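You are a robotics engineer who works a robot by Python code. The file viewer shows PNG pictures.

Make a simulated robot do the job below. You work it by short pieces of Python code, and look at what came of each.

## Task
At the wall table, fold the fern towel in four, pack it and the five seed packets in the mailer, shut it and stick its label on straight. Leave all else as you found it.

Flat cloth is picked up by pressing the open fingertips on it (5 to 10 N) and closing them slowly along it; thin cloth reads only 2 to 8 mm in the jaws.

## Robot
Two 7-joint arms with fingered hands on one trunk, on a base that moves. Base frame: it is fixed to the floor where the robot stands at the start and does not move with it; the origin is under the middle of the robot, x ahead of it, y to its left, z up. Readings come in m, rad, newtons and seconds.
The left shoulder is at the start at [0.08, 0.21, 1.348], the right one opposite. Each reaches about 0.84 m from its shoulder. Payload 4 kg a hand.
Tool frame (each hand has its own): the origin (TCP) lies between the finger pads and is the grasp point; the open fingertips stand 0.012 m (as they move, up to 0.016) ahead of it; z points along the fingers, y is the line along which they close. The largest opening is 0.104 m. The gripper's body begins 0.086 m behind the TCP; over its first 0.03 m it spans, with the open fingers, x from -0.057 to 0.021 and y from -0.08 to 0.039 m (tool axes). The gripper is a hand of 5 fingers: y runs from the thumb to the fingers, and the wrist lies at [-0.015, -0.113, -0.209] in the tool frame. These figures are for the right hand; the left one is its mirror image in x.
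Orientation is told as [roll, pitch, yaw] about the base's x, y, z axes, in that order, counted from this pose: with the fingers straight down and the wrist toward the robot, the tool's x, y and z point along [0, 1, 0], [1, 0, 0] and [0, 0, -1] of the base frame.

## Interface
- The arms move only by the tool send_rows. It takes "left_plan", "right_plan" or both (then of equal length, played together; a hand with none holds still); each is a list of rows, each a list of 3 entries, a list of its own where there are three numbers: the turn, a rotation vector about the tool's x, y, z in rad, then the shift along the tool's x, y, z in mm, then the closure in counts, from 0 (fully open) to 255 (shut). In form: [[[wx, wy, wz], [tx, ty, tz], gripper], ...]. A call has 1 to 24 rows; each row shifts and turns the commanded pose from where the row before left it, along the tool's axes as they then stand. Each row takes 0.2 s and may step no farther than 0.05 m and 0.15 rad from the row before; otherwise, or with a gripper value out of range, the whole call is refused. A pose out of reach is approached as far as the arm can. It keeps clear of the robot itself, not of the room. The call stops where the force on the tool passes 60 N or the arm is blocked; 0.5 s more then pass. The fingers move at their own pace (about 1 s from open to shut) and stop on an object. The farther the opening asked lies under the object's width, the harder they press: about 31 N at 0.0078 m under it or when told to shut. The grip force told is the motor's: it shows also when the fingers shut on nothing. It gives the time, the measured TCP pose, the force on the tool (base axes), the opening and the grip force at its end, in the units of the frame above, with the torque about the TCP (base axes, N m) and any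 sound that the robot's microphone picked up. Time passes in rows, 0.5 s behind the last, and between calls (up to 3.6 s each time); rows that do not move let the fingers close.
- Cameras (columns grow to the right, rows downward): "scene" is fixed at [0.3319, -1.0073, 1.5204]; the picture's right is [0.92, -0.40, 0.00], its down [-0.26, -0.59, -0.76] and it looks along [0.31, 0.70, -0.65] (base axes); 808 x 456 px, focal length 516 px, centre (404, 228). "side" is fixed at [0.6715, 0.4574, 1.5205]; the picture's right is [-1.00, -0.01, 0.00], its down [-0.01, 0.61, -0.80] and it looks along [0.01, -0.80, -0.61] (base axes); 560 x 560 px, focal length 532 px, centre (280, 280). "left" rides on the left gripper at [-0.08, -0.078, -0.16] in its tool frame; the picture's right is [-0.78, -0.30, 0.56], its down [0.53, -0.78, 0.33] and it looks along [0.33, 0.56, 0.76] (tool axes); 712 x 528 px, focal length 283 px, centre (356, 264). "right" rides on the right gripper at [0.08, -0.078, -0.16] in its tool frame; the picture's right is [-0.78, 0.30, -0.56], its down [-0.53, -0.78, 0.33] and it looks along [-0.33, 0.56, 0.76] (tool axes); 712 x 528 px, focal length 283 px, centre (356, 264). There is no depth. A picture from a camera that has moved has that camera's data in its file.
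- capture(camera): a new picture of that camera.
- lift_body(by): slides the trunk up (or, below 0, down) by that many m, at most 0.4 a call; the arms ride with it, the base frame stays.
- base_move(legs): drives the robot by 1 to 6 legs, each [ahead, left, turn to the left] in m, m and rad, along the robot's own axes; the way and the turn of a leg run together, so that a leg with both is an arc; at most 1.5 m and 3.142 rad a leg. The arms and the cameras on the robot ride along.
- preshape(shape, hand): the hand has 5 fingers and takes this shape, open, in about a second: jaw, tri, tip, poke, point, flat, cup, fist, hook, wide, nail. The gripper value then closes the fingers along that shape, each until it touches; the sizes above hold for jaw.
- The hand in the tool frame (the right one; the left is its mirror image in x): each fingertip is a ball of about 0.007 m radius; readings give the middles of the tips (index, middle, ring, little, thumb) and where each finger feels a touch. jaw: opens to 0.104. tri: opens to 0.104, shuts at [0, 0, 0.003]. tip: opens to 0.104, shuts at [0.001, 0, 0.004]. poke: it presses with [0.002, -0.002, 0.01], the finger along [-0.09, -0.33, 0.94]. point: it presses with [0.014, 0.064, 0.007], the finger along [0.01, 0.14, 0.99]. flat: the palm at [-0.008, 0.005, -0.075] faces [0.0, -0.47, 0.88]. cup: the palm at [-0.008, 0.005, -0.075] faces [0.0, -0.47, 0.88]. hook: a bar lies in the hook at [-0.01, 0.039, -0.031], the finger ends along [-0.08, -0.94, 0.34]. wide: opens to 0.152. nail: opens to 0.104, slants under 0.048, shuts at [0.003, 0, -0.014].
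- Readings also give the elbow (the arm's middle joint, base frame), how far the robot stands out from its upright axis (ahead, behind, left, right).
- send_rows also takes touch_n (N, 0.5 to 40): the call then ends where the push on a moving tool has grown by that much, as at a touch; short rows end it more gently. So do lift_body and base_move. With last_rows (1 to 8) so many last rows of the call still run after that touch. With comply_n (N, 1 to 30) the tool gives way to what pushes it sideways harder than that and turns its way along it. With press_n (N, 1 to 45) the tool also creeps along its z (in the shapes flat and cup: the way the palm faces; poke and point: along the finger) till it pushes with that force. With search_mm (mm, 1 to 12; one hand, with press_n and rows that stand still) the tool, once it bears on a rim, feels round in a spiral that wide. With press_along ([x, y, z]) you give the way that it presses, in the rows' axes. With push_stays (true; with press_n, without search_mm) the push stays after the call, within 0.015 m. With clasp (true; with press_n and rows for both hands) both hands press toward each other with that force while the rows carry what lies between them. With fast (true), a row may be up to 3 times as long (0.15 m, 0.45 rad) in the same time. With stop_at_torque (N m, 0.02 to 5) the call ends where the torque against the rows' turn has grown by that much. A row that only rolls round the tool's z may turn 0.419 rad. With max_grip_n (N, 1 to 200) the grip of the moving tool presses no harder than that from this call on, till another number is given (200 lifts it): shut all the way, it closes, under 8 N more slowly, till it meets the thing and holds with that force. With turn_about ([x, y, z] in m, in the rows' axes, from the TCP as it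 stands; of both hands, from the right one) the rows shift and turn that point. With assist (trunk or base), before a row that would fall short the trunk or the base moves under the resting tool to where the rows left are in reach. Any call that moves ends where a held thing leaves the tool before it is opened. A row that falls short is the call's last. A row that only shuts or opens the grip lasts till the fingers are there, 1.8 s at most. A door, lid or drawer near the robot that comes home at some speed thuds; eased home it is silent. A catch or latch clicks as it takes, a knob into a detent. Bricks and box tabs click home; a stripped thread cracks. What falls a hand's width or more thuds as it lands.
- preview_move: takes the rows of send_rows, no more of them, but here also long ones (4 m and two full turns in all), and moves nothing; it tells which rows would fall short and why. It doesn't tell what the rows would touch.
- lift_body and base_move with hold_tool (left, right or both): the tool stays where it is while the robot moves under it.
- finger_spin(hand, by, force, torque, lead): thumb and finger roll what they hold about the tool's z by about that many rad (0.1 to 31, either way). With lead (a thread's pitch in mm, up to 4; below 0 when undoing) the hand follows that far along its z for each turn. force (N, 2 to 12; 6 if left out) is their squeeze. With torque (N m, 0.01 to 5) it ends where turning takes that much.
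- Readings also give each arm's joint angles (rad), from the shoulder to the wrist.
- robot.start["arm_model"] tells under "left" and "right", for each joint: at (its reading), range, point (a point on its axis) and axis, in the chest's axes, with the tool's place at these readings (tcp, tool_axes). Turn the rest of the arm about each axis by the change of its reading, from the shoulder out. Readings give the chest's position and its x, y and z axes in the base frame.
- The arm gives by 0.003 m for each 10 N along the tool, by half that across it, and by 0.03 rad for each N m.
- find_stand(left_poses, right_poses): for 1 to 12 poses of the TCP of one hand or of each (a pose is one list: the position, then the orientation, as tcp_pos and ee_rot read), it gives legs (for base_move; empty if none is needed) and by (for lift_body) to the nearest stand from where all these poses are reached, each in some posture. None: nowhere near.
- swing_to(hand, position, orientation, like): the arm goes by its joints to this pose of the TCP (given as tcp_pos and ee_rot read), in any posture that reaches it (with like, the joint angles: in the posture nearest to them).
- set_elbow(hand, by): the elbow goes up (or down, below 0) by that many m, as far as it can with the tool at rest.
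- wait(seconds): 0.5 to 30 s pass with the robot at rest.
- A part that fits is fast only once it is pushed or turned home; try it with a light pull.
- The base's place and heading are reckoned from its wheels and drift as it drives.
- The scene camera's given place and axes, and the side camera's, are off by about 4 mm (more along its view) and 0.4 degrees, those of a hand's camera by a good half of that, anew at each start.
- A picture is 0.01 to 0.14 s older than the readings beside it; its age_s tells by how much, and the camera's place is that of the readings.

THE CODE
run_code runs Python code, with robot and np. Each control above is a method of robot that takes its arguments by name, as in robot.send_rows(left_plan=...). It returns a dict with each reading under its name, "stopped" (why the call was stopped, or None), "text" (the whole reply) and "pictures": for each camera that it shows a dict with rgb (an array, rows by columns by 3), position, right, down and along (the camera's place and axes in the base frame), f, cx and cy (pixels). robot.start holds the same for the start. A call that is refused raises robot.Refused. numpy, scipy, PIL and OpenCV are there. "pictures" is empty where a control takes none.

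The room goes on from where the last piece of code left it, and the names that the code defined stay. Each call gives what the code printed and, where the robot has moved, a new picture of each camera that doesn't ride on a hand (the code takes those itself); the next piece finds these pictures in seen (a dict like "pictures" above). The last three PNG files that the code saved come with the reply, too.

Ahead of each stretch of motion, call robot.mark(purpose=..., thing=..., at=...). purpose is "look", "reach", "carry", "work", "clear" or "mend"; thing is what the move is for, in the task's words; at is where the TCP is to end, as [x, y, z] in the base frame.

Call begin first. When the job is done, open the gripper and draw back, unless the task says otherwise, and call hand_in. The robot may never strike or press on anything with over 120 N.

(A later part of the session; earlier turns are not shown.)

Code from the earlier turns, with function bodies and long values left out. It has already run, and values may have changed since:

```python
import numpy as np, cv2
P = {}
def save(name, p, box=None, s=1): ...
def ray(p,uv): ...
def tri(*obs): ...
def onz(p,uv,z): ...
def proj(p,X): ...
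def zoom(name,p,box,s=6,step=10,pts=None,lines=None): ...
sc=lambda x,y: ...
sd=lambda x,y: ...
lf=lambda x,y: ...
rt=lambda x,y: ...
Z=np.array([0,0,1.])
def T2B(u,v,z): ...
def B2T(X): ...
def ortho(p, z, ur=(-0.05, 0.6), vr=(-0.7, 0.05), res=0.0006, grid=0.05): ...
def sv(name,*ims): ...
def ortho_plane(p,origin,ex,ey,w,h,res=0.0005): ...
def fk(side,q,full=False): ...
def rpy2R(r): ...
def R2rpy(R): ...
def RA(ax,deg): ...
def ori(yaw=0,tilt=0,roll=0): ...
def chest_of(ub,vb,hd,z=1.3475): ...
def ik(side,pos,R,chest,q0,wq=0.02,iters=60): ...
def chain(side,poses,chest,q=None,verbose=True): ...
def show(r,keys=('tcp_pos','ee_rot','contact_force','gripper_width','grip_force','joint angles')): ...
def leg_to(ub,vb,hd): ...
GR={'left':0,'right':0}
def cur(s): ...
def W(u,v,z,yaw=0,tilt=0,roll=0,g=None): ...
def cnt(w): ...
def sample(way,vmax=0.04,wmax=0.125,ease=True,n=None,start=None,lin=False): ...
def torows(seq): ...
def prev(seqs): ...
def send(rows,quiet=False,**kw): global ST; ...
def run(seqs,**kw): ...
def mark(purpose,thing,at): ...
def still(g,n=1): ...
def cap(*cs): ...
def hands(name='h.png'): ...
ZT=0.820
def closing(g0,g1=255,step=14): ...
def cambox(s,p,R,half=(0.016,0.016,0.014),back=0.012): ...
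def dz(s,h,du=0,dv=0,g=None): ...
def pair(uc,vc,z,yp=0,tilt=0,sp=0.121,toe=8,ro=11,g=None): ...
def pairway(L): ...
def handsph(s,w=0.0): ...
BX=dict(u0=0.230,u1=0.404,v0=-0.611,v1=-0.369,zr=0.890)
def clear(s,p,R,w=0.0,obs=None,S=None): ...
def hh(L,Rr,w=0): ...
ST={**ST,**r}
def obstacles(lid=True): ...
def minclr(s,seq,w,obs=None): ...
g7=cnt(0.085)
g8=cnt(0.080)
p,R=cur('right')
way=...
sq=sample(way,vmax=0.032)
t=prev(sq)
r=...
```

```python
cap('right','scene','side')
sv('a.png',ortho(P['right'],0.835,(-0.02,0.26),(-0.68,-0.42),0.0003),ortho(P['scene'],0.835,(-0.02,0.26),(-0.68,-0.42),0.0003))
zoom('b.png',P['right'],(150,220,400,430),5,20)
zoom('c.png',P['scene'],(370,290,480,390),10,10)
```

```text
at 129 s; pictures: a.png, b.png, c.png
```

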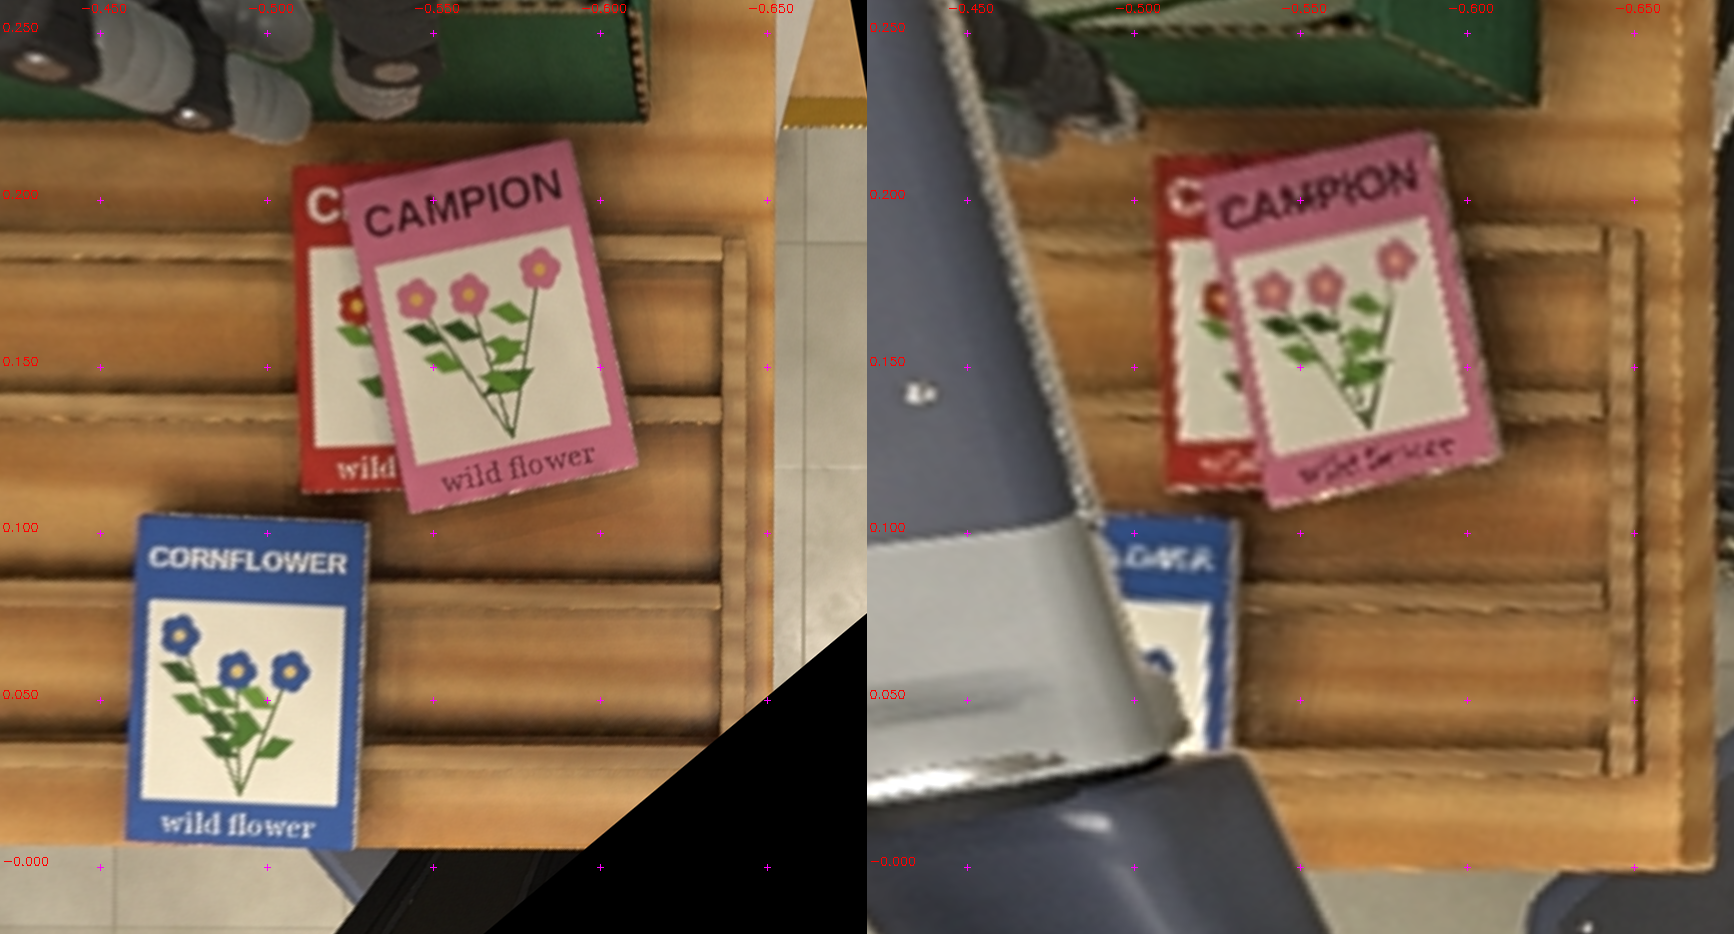

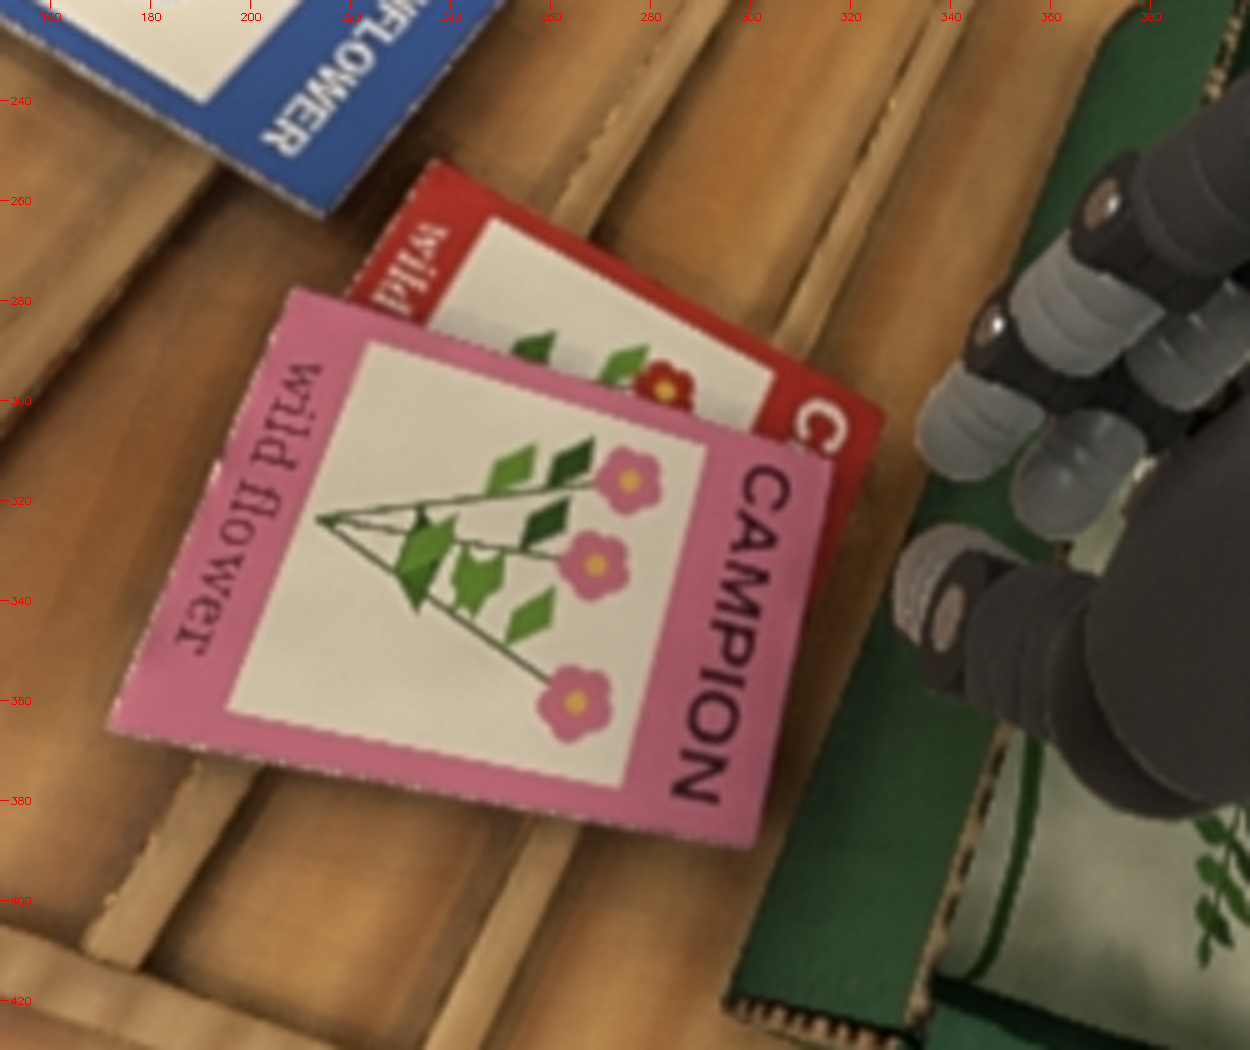

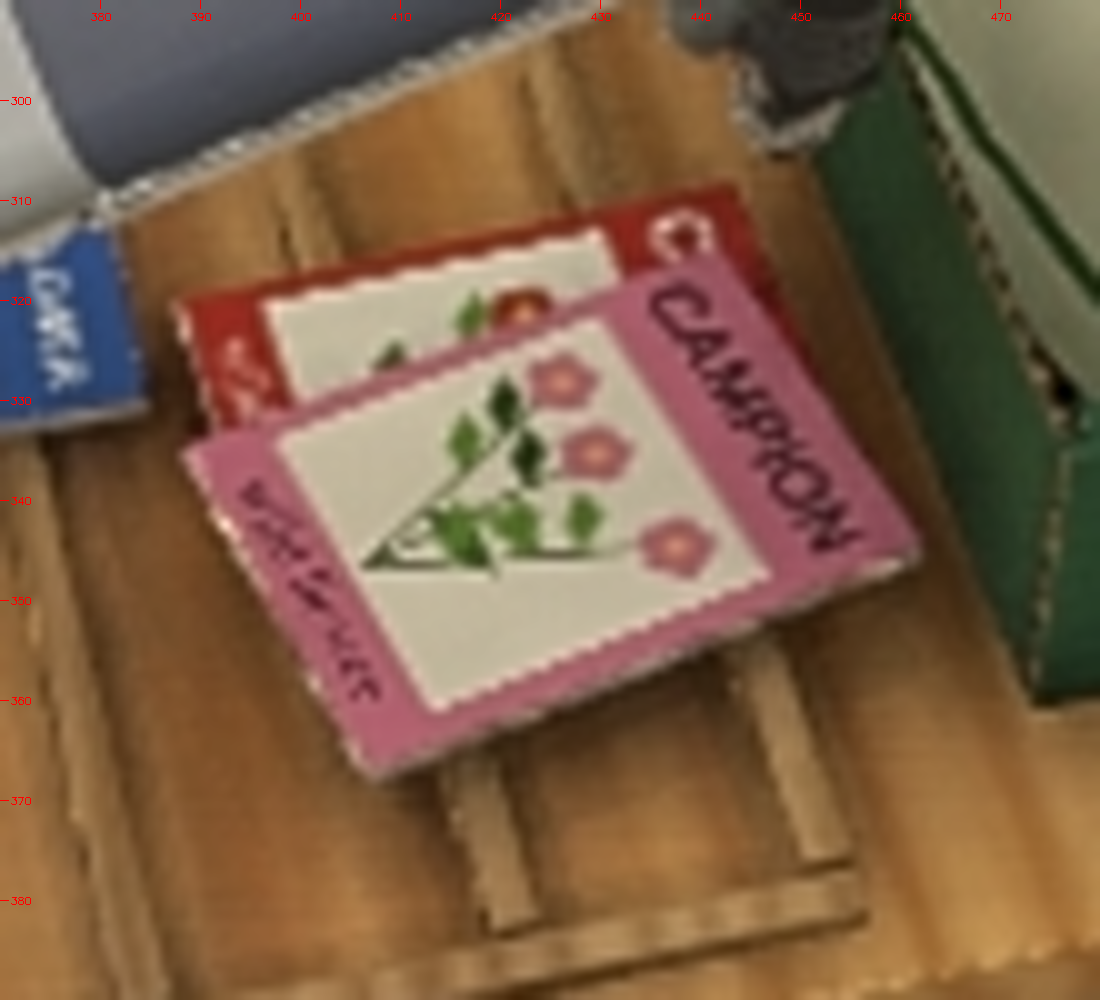

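```python
mark('mend','campion and clover seed packets',T2B(0.162,-0.5545,0.832))
r=robot.preshape(shape='tri',hand='right'); ST={**ST,**r}; GR['right']=0; print(r['right_fingertips'],r['right_gripper_width'])
way={'right':[W(0.166,-0.554,0.885,91,0,0,g=0),W(0.162,-0.5545,0.852,91.5,0,0)]}
sq=sample(way,vmax=0.03); t=prev(sq); print(minclr('right',sq['right'],0.104))
if t.startswith('every row'):
    r=run(sq); print(r['right_fingertips']); cap('right','scene')
    p,R=cur('right'); tips=[p+R@np.array(x) for x in r['right_fingertips']]; print([B2T(x) for x in tips])
    sv('a.png',ortho(P['right'],0.833,(0.08,0.26),(-0.66,-0.45),0.0003))
    zoom('b.png',P['right'],(200,180,480,440),4,20,pts=[x*[1,1,0]+[0,0,0.833] for x in tips])
```

```text
[[0.0084, 0.0527, 0.004], [-0.009, 0.0536, 0.0062], [-0.025, -0.0074, -0.0528], [-0.0361, -0.0087, -0.057], [-0.0009, -0.0578, 0.0023]] 0.0952
preview 5 rows: every row is in reach
front:0.026/10 front:0.023/10 front:0.019/15 front:0.017/15 front:0.017/16 front:0.017/17
t 132.0 stopped None
left T [ 0.4447 -0.2894  0.8351] rot [0.003, -0.014, -1.657] F [0.0, -0.9, 1.4] w 0.0501 g 11.7 q [0.244, 0.901, 0.082, 0.258, 0.618, -1.295, -1.902]
right T [ 0.1626 -0.5534  0.852 ] rot [-0.001, 0.004, 1.421] F [0.0, 0.4, 0.1] w 0.1013 g 0.1 q [0.332, -0.052, -0.435, 1.593, 0.62, -1.557, -1.599]
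[[0.008, 0.0575, 0.0033], [-0.0088, 0.0587, 0.0036], [-0.0246, -0.0075, -0.0561], [-0.0352, -0.0076, -0.0621], [0.0005, -0.0586, 0.002]]
[array([ 0.1528, -0.4962,  0.8485]), array([ 0.1695, -0.4945,  0.8482]), array([ 0.1873, -0.5599,  0.9082]), array([ 0.1979, -0.5597,  0.9142]), array([ 0.1639, -0.612 ,  0.8502])]
at 132 s; pictures: scene, side, a.png, b.png
```

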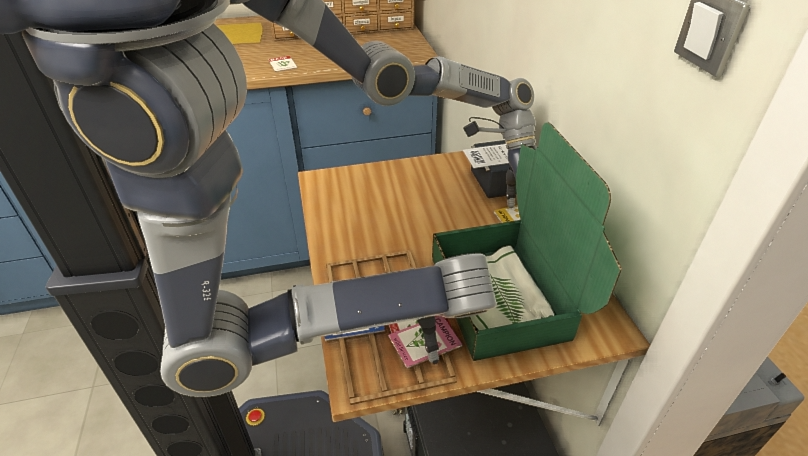

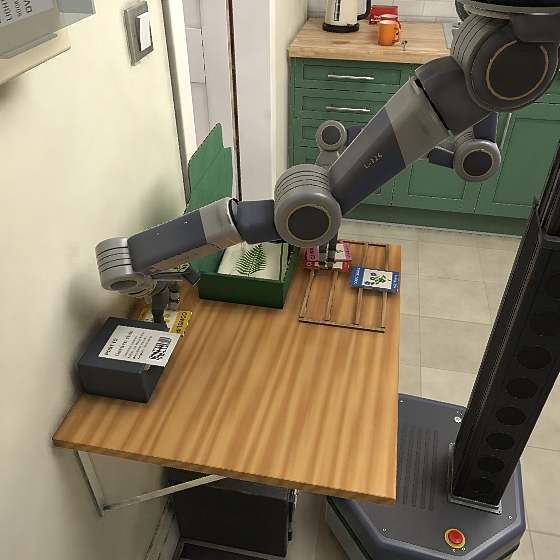

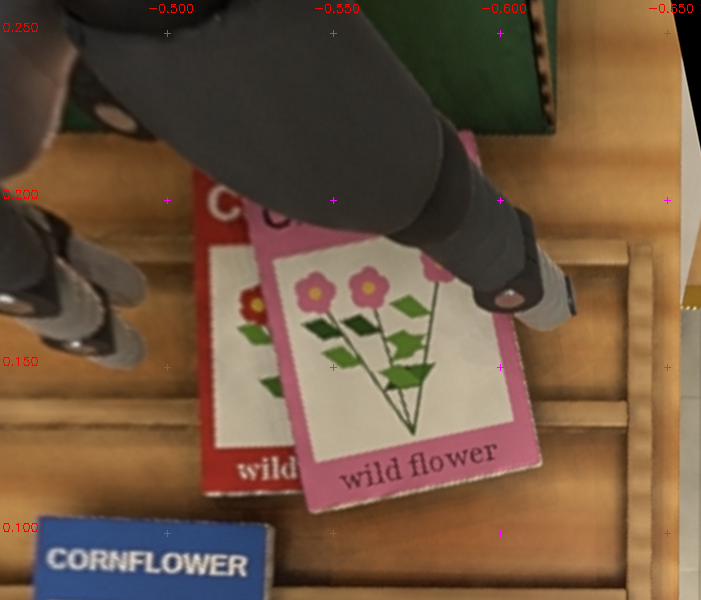

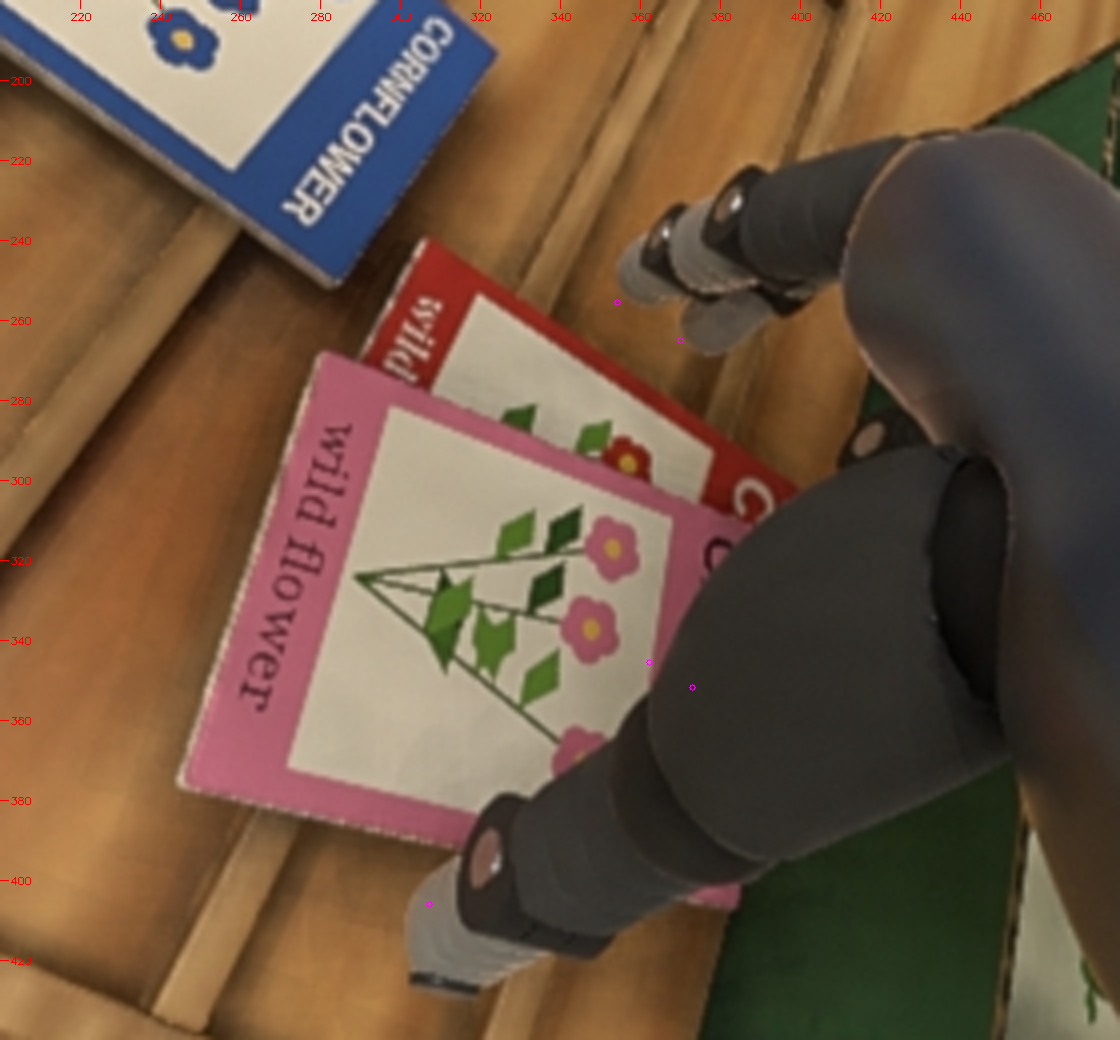

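```python
sq=sample({'right':[W(0.1625,-0.5548,0.8322,91.5,0.6,0,g=0)]},n=3)
r=run(sq,touch_n=3)
r=send({'right':still(255,8)},max_grip_n=4); print(r.get('right_touch'),r['right_fingertips'])
cap('right'); A=zoom(None,P['right'],(200,180,480,440),3,0)
if r['right_gripper_width']>0.06:
    r=send({'right':[[[0,0,0],[0,0,-d],255] for d in (4,8,10,8)]+still(255,3)}); print(r.get('right_touch'),r['right_fingertips'])
cap('right','side'); sv('a.png',A,zoom(None,P['right'],(200,180,480,440),3,0))
zoom('b.png',P['side'],(280,200,400,300),8,0)
```

```text
t 133.3 stopped None
left T [ 0.4447 -0.2894  0.8351] rot [0.003, -0.014, -1.657] F [0.0, -0.4, 1.4] w 0.0501 g 12.2 q [0.244, 0.901, 0.082, 0.258, 0.616, -1.295, -1.902]
right T [ 0.1606 -0.5551  0.8317] rot [-0.003, -0.012, 1.414] F [-0.3, -0.2, 0.6] w 0.1013 g 0.0 q [0.34, -0.058, -0.419, 1.522, 0.637, -1.503, -1.66]
t 135.6 stopped None
left T [ 0.4447 -0.2894  0.8351] rot [0.003, -0.014, -1.657] F [0.2, 0.1, 1.4] w 0.0501 g 11.8 q [0.244, 0.901, 0.082, 0.258, 0.618, -1.295, -1.902]
right T [ 0.1616 -0.5552  0.8318] rot [-0.003, -0.01, 1.414] F [0.1, 0.0, 1.6] w 0.0666 g 3.4 q [0.339, -0.058, -0.421, 1.524, 0.635, -1.504, -1.656]
[[0.0079, 0.0308, 0.0026], [-0.0104, 0.034, 0.0059], None, None, [0.0023, -0.0427, 0.0039]] [[0.0091, 0.036, 0.0043], [-0.0099, 0.0379, 0.0037], [-0.0254, -0.0074, -0.0593], [-0.0358, -0.0069, -0.0657], [0.0007, -0.0455, 0.003]]
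t 137.1 stopped None
left T [ 0.4447 -0.2894  0.8351] rot [0.003, -0.014, -1.657] F [-0.6, -0.6, 1.0] w 0.0501 g 12.1 q [0.244, 0.901, 0.082, 0.258, 0.616, -1.295, -1.902]
right T [ 0.1603 -0.5548  0.8616] rot [0.003, -0.013, 1.414] F [0.6, -0.7, -0.4] w 0.0666 g 3.7 q [0.333, -0.054, -0.419, 1.62, 0.639, -1.588, -1.59]
[[0.009, 0.0314, 0.0018], [-0.0088, 0.032, 0.0021], None, None, [0.0009, -0.0389, 0.0016]] [[0.0091, 0.036, 0.0043], [-0.0091, 0.037, 0.0038], [-0.0252, -0.0057, -0.0623], [-0.0359, -0.006, -0.0679], [0.0007, -0.0455, 0.003]]
at 137 s; pictures: scene, side, a.png, b.png
```

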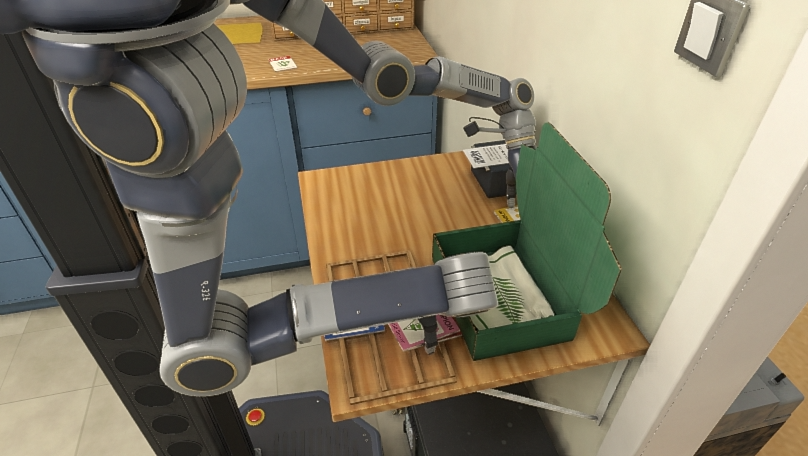

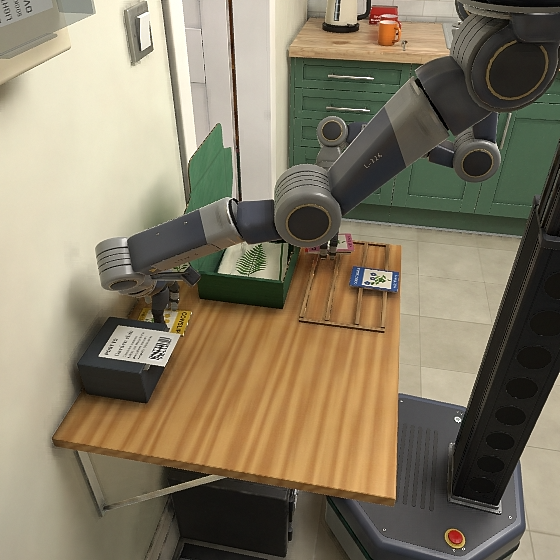

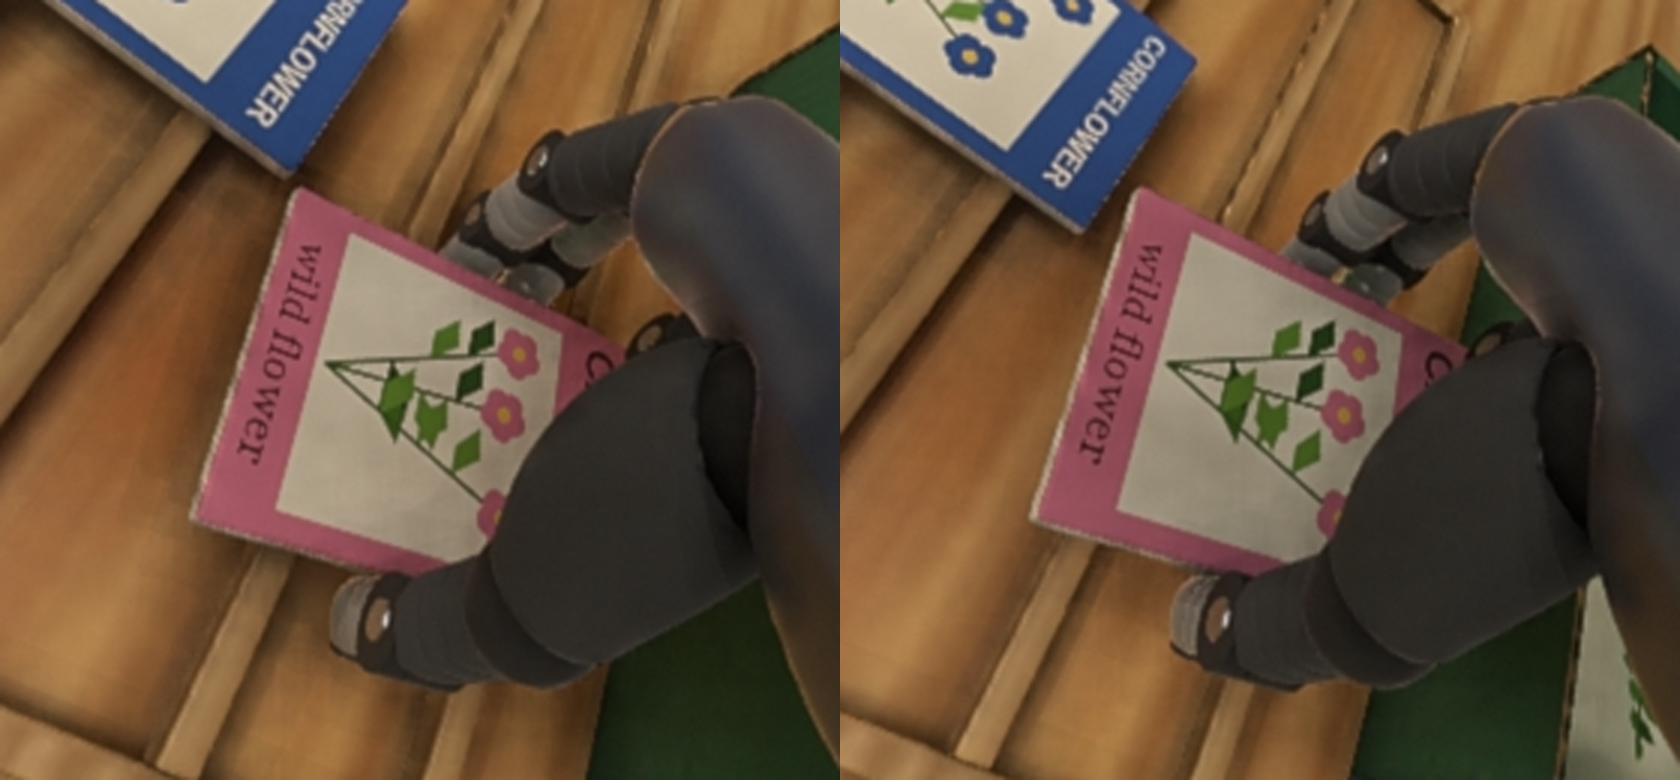

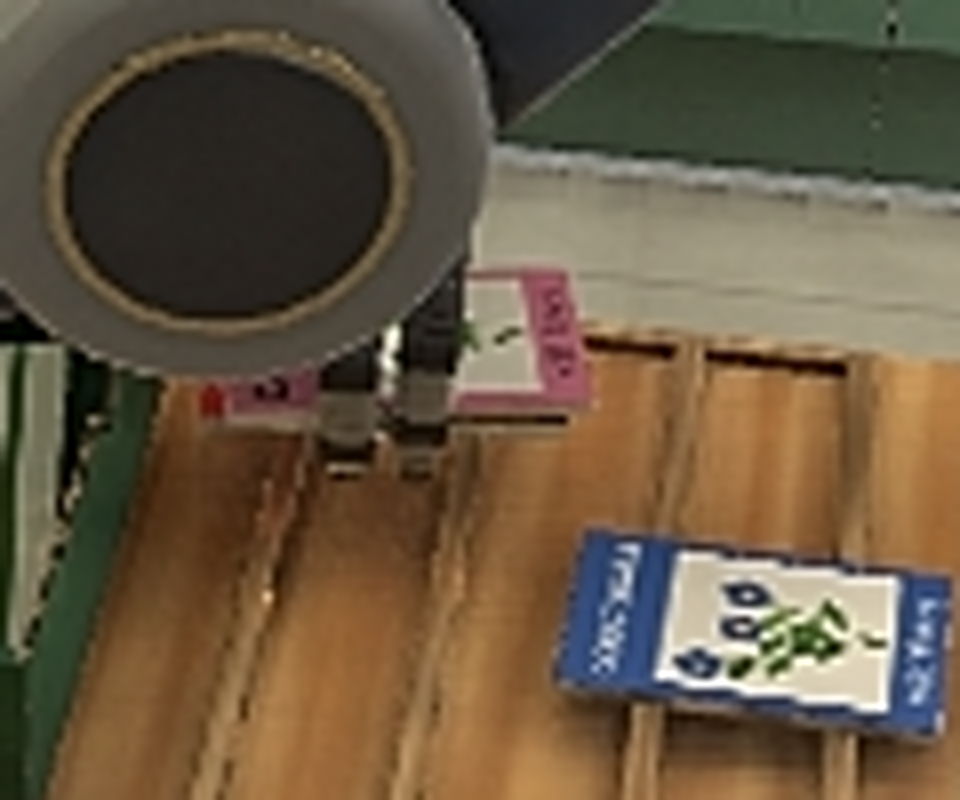

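```python
way={'right':[W(0.167,-0.552,0.905,91,0,0),W(0.21,-0.543,0.922,90,0,0),W(0.297,-0.529,0.917,90,0,0),W(0.306,-0.527,0.846,90,0,0)]}
sq=sample(way,vmax=0.024); t=prev(sq)
if t.startswith('every row'):
    mark('carry','campion and clover seed packets',sq['right'][-1][0])
    r=run(sq); print(r.get('right_touch'))
    cap('right','scene'); zoom('a.png',P['right'],(150,130,530,480),3,0); zoom('b.png',P['scene'],(430,230,590,370),6,0)
```

```text
preview 14 rows: every row is in reach
t 140.3 stopped None
left T [ 0.445  -0.2893  0.8351] rot [0.003, -0.014, -1.657] F [0.8, -0.2, 1.2] w 0.0501 g 11.8 q [0.244, 0.897, 0.082, 0.265, 0.616, -1.299, -1.901]
right T [ 0.3071 -0.5284  0.8471] rot [0.0, -0.001, 1.39] F [0.0, 0.3, 0.4] w 0.0666 g 3.9 q [0.099, 0.464, -0.452, 1.033, 0.846, -1.358, -1.48]
[[0.0079, 0.0314, 0.0027], [-0.0088, 0.0321, 0.0018], None, None, [0.0012, -0.0393, 0.0025]]
at 140 s; pictures: scene, side, a.png, b.png
```

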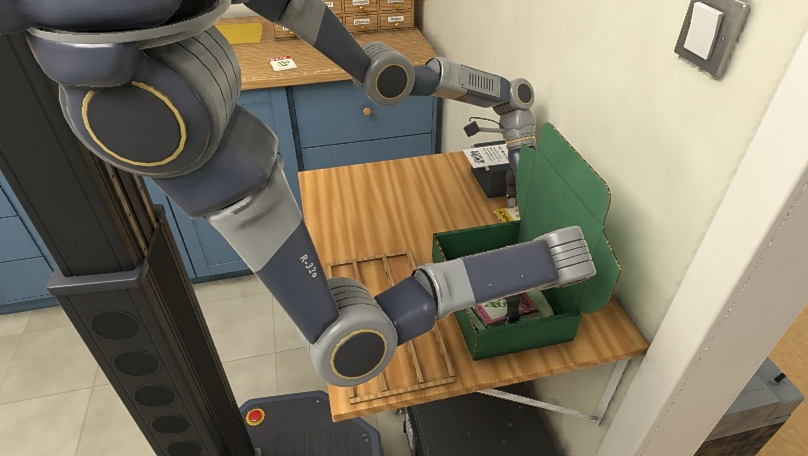

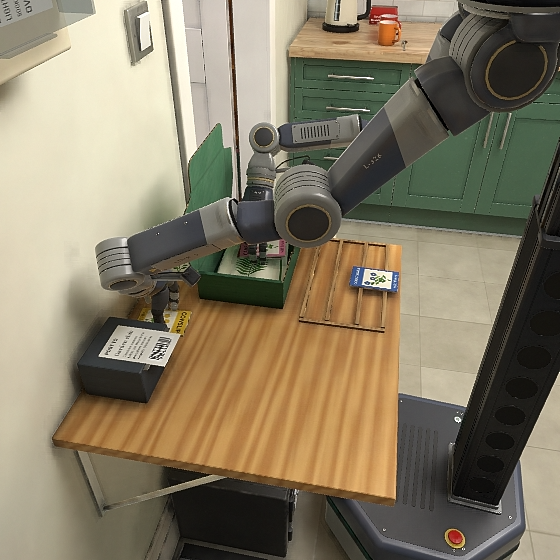

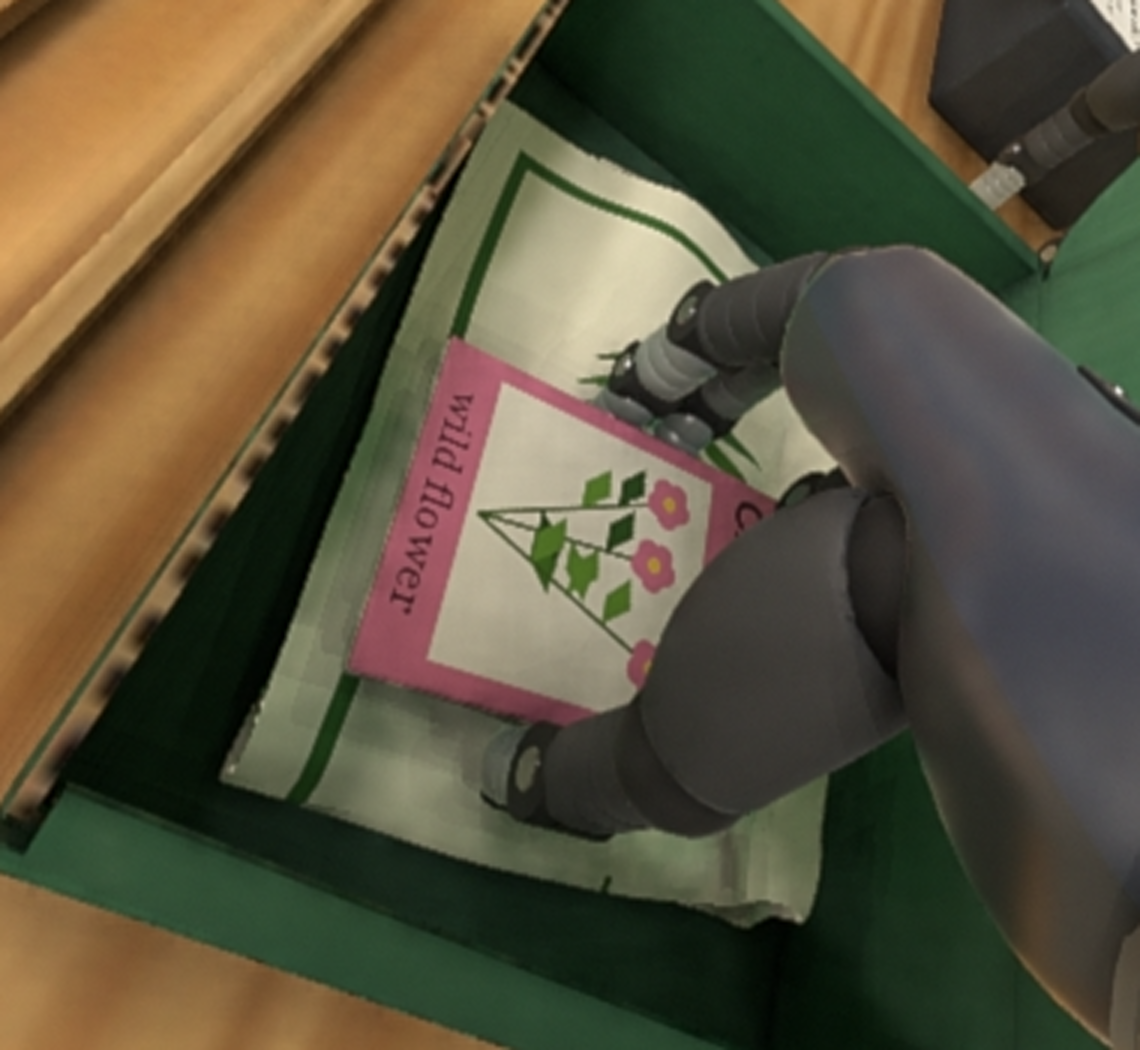

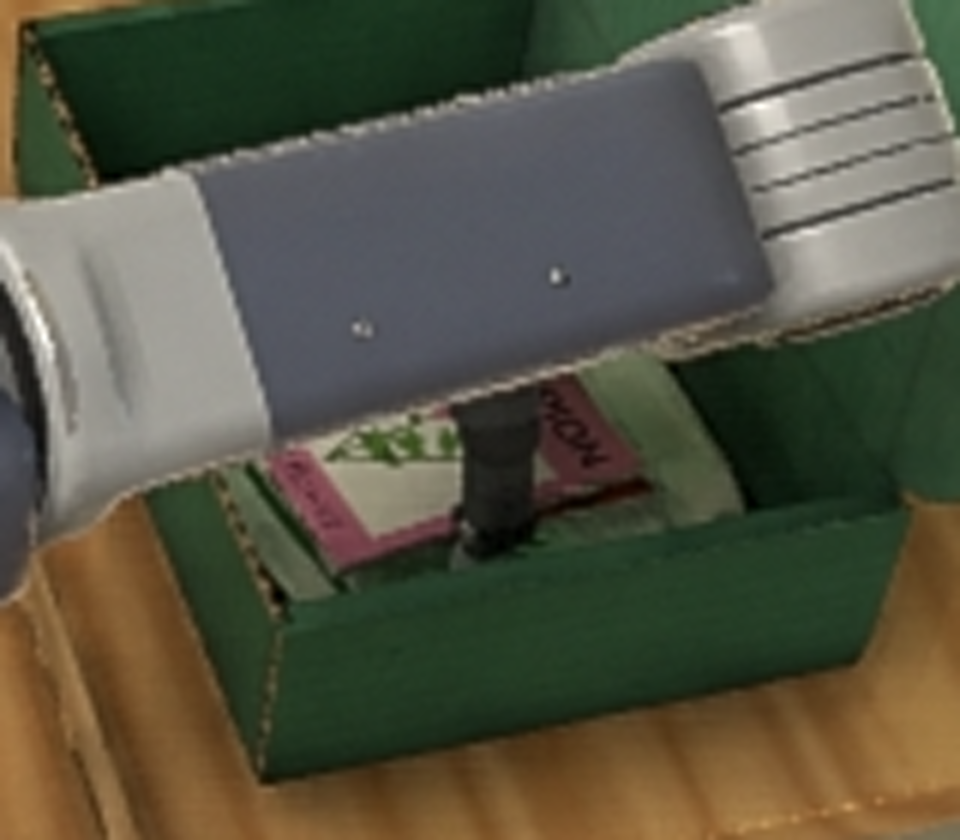

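```python
g9=cnt(0.084)
r=send({'right':[[[0,0,0],[0,0,5],255],[[0,0,0],[0,0,0],g9]]},quiet=True)
way={'right':[W(0.305,-0.526,0.905,90,0,0,g=g9),W(0.25,-0.52,0.922,90,0,0),W(0.12,-0.50,0.905,88,0,0),W(0.056,-0.491,0.85,87.7,0.6,0)]}
sq=sample(way,vmax=0.036); t=prev(sq)
if t.startswith('every row'):
    mark('reach','cornflower seed packet',T2B(0.056,-0.491,0.832))
    r=run(sq)
    cap('right','scene'); zoom('b.png',P['scene'],(430,230,590,370),6,0)
    p,R=cur('right'); tips=[p+R@np.array(x) for x in r['right_fingertips']]; print([B2T(x) for x in tips])
    sv('a.png',ortho(P['right'],0.832,(-0.02,0.16),(-0.60,-0.40),0.0003))
```

```text
preview 12 rows: every row is in reach
t 145.0 stopped None
left T [ 0.4446 -0.2893  0.8352] rot [0.003, -0.014, -1.657] F [0.5, 0.1, 1.3] w 0.0501 g 11.9 q [0.244, 0.902, 0.082, 0.255, 0.618, -1.293, -1.902]
right T [ 0.0562 -0.4892  0.8467] rot [0.004, -0.012, 1.345] F [-0.1, -0.5, -0.9] w 0.0858 g 0.0 q [0.176, -0.447, -0.414, 1.817, 0.49, -1.326, -1.52]
[array([ 0.05  , -0.4396,  0.843 ]), array([ 0.068 , -0.4402,  0.8432]), array([ 0.08  , -0.4981,  0.9017]), array([ 0.0922, -0.4994,  0.908 ]), array([ 0.0545, -0.5399,  0.8429])]
at 145 s; pictures: scene, side, b.png, a.png
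```

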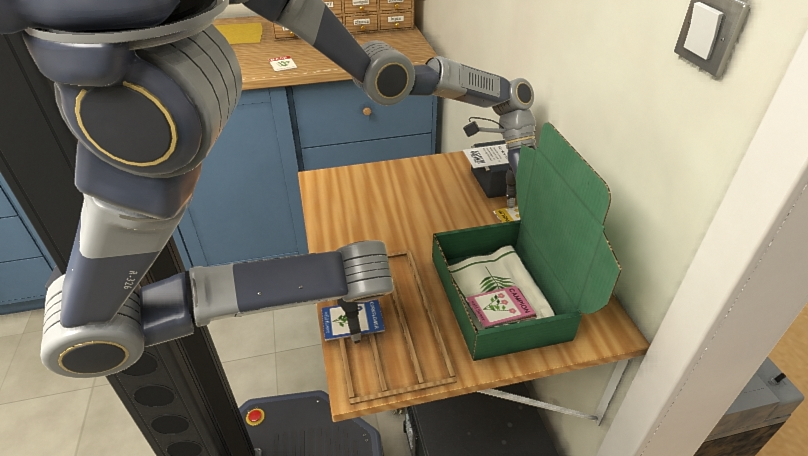

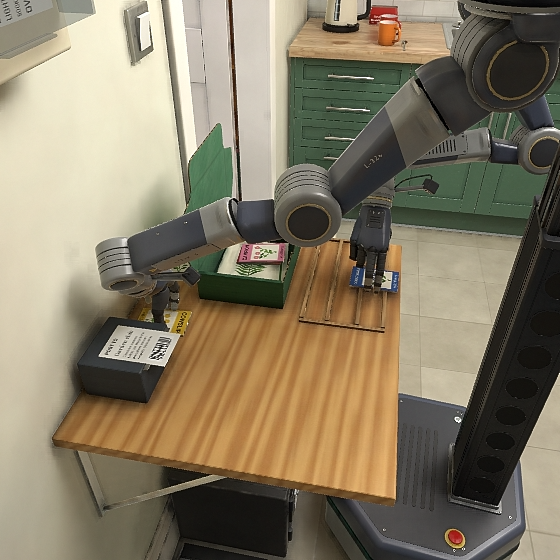

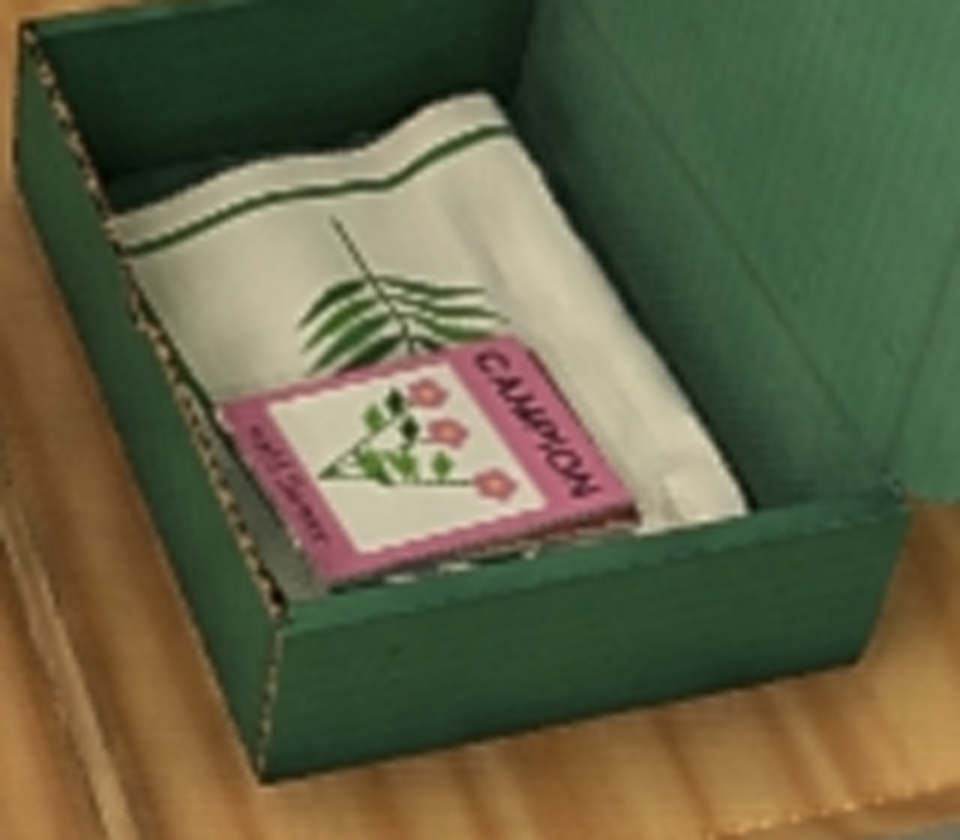

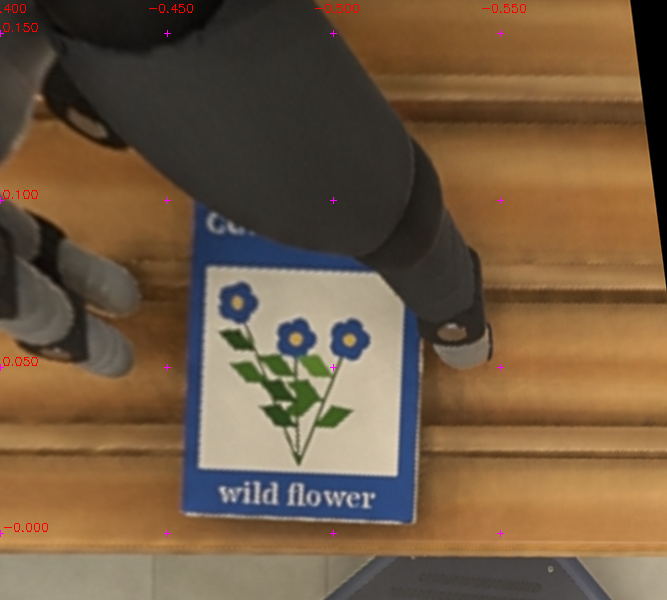

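```python
sq=sample({'right':[W(0.052,-0.490,0.8322,87.7,0.6,0,g=g9)]},n=2)
r=run(sq,touch_n=3,quiet=True); print(B2T(r['right_tcp_pos']),r['stopped'])
r=send({'right':still(255,4)},max_grip_n=4); print(r.get('right_touch'),r['right_fingertips'])
if r['right_gripper_width']>0.06 and r['right_grip_force']>2:
    p,R=cur('right')
    way={'right':[(p+0.012*Z,R,255),W(0.09,-0.497,0.885,88,0,0),W(0.19,-0.515,0.922,90,0,0),W(0.297,-0.527,0.917,90,0,0),W(0.306,-0.527,0.848,90,0,0)]}
    sq=sample(way,vmax=0.028); t=prev(sq)
    mark('carry','cornflower seed packet',sq['right'][-1][0])
    r=run(sq); print(r.get('right_touch'))
cap('right','scene'); zoom('a.png',P['right'],(150,130,530,480),3,0); zoom('b.png',P['scene'],(430,230,590,370),6,0)
```

```text
[ 0.0513 -0.491   0.8326] None
t 147.9 stopped None
left T [ 0.4446 -0.2893  0.8352] rot [0.003, -0.014, -1.657] F [0.2, -1.2, 1.0] w 0.0496 g 12.1 q [0.244, 0.904, 0.084, 0.251, 0.618, -1.292, -1.904]
right T [ 0.0512 -0.4908  0.8327] rot [-0.003, -0.009, 1.35] F [0.4, -0.4, 0.4] w 0.0664 g 4.0 q [0.194, -0.464, -0.408, 1.773, 0.492, -1.286, -1.58]
[[0.0091, 0.0338, 0.0034], [-0.0086, 0.0345, 0.0039], None, None, [0.0005, -0.0367, 0.0024]] [[0.0086, 0.0401, 0.0035], [-0.0095, 0.0403, 0.004], [-0.0248, -0.0062, -0.0602], [-0.0363, -0.0064, -0.0663], [0.0003, -0.0427, 0.0027]]
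preview 16 rows: every row is in reach
t 151.6 stopped None
left T [ 0.445  -0.2893  0.8351] rot [0.003, -0.014, -1.657] F [0.5, -0.4, 1.1] w 0.0496 g 11.7 q [0.244, 0.897, 0.082, 0.262, 0.618, -1.297, -1.902]
right T [ 0.3056 -0.5275  0.8475] rot [0.0, -0.005, 1.386] F [0.0, -0.4, 0.4] w 0.0664 g 3.6 q [0.098, 0.456, -0.449, 1.04, 0.843, -1.354, -1.477]
[[0.0096, 0.0343, 0.0025], [-0.0092, 0.0345, 0.0049], None, None, [0.0001, -0.0367, 0.0032]]
at 152 s; pictures: scene, side, a.png, b.png
```

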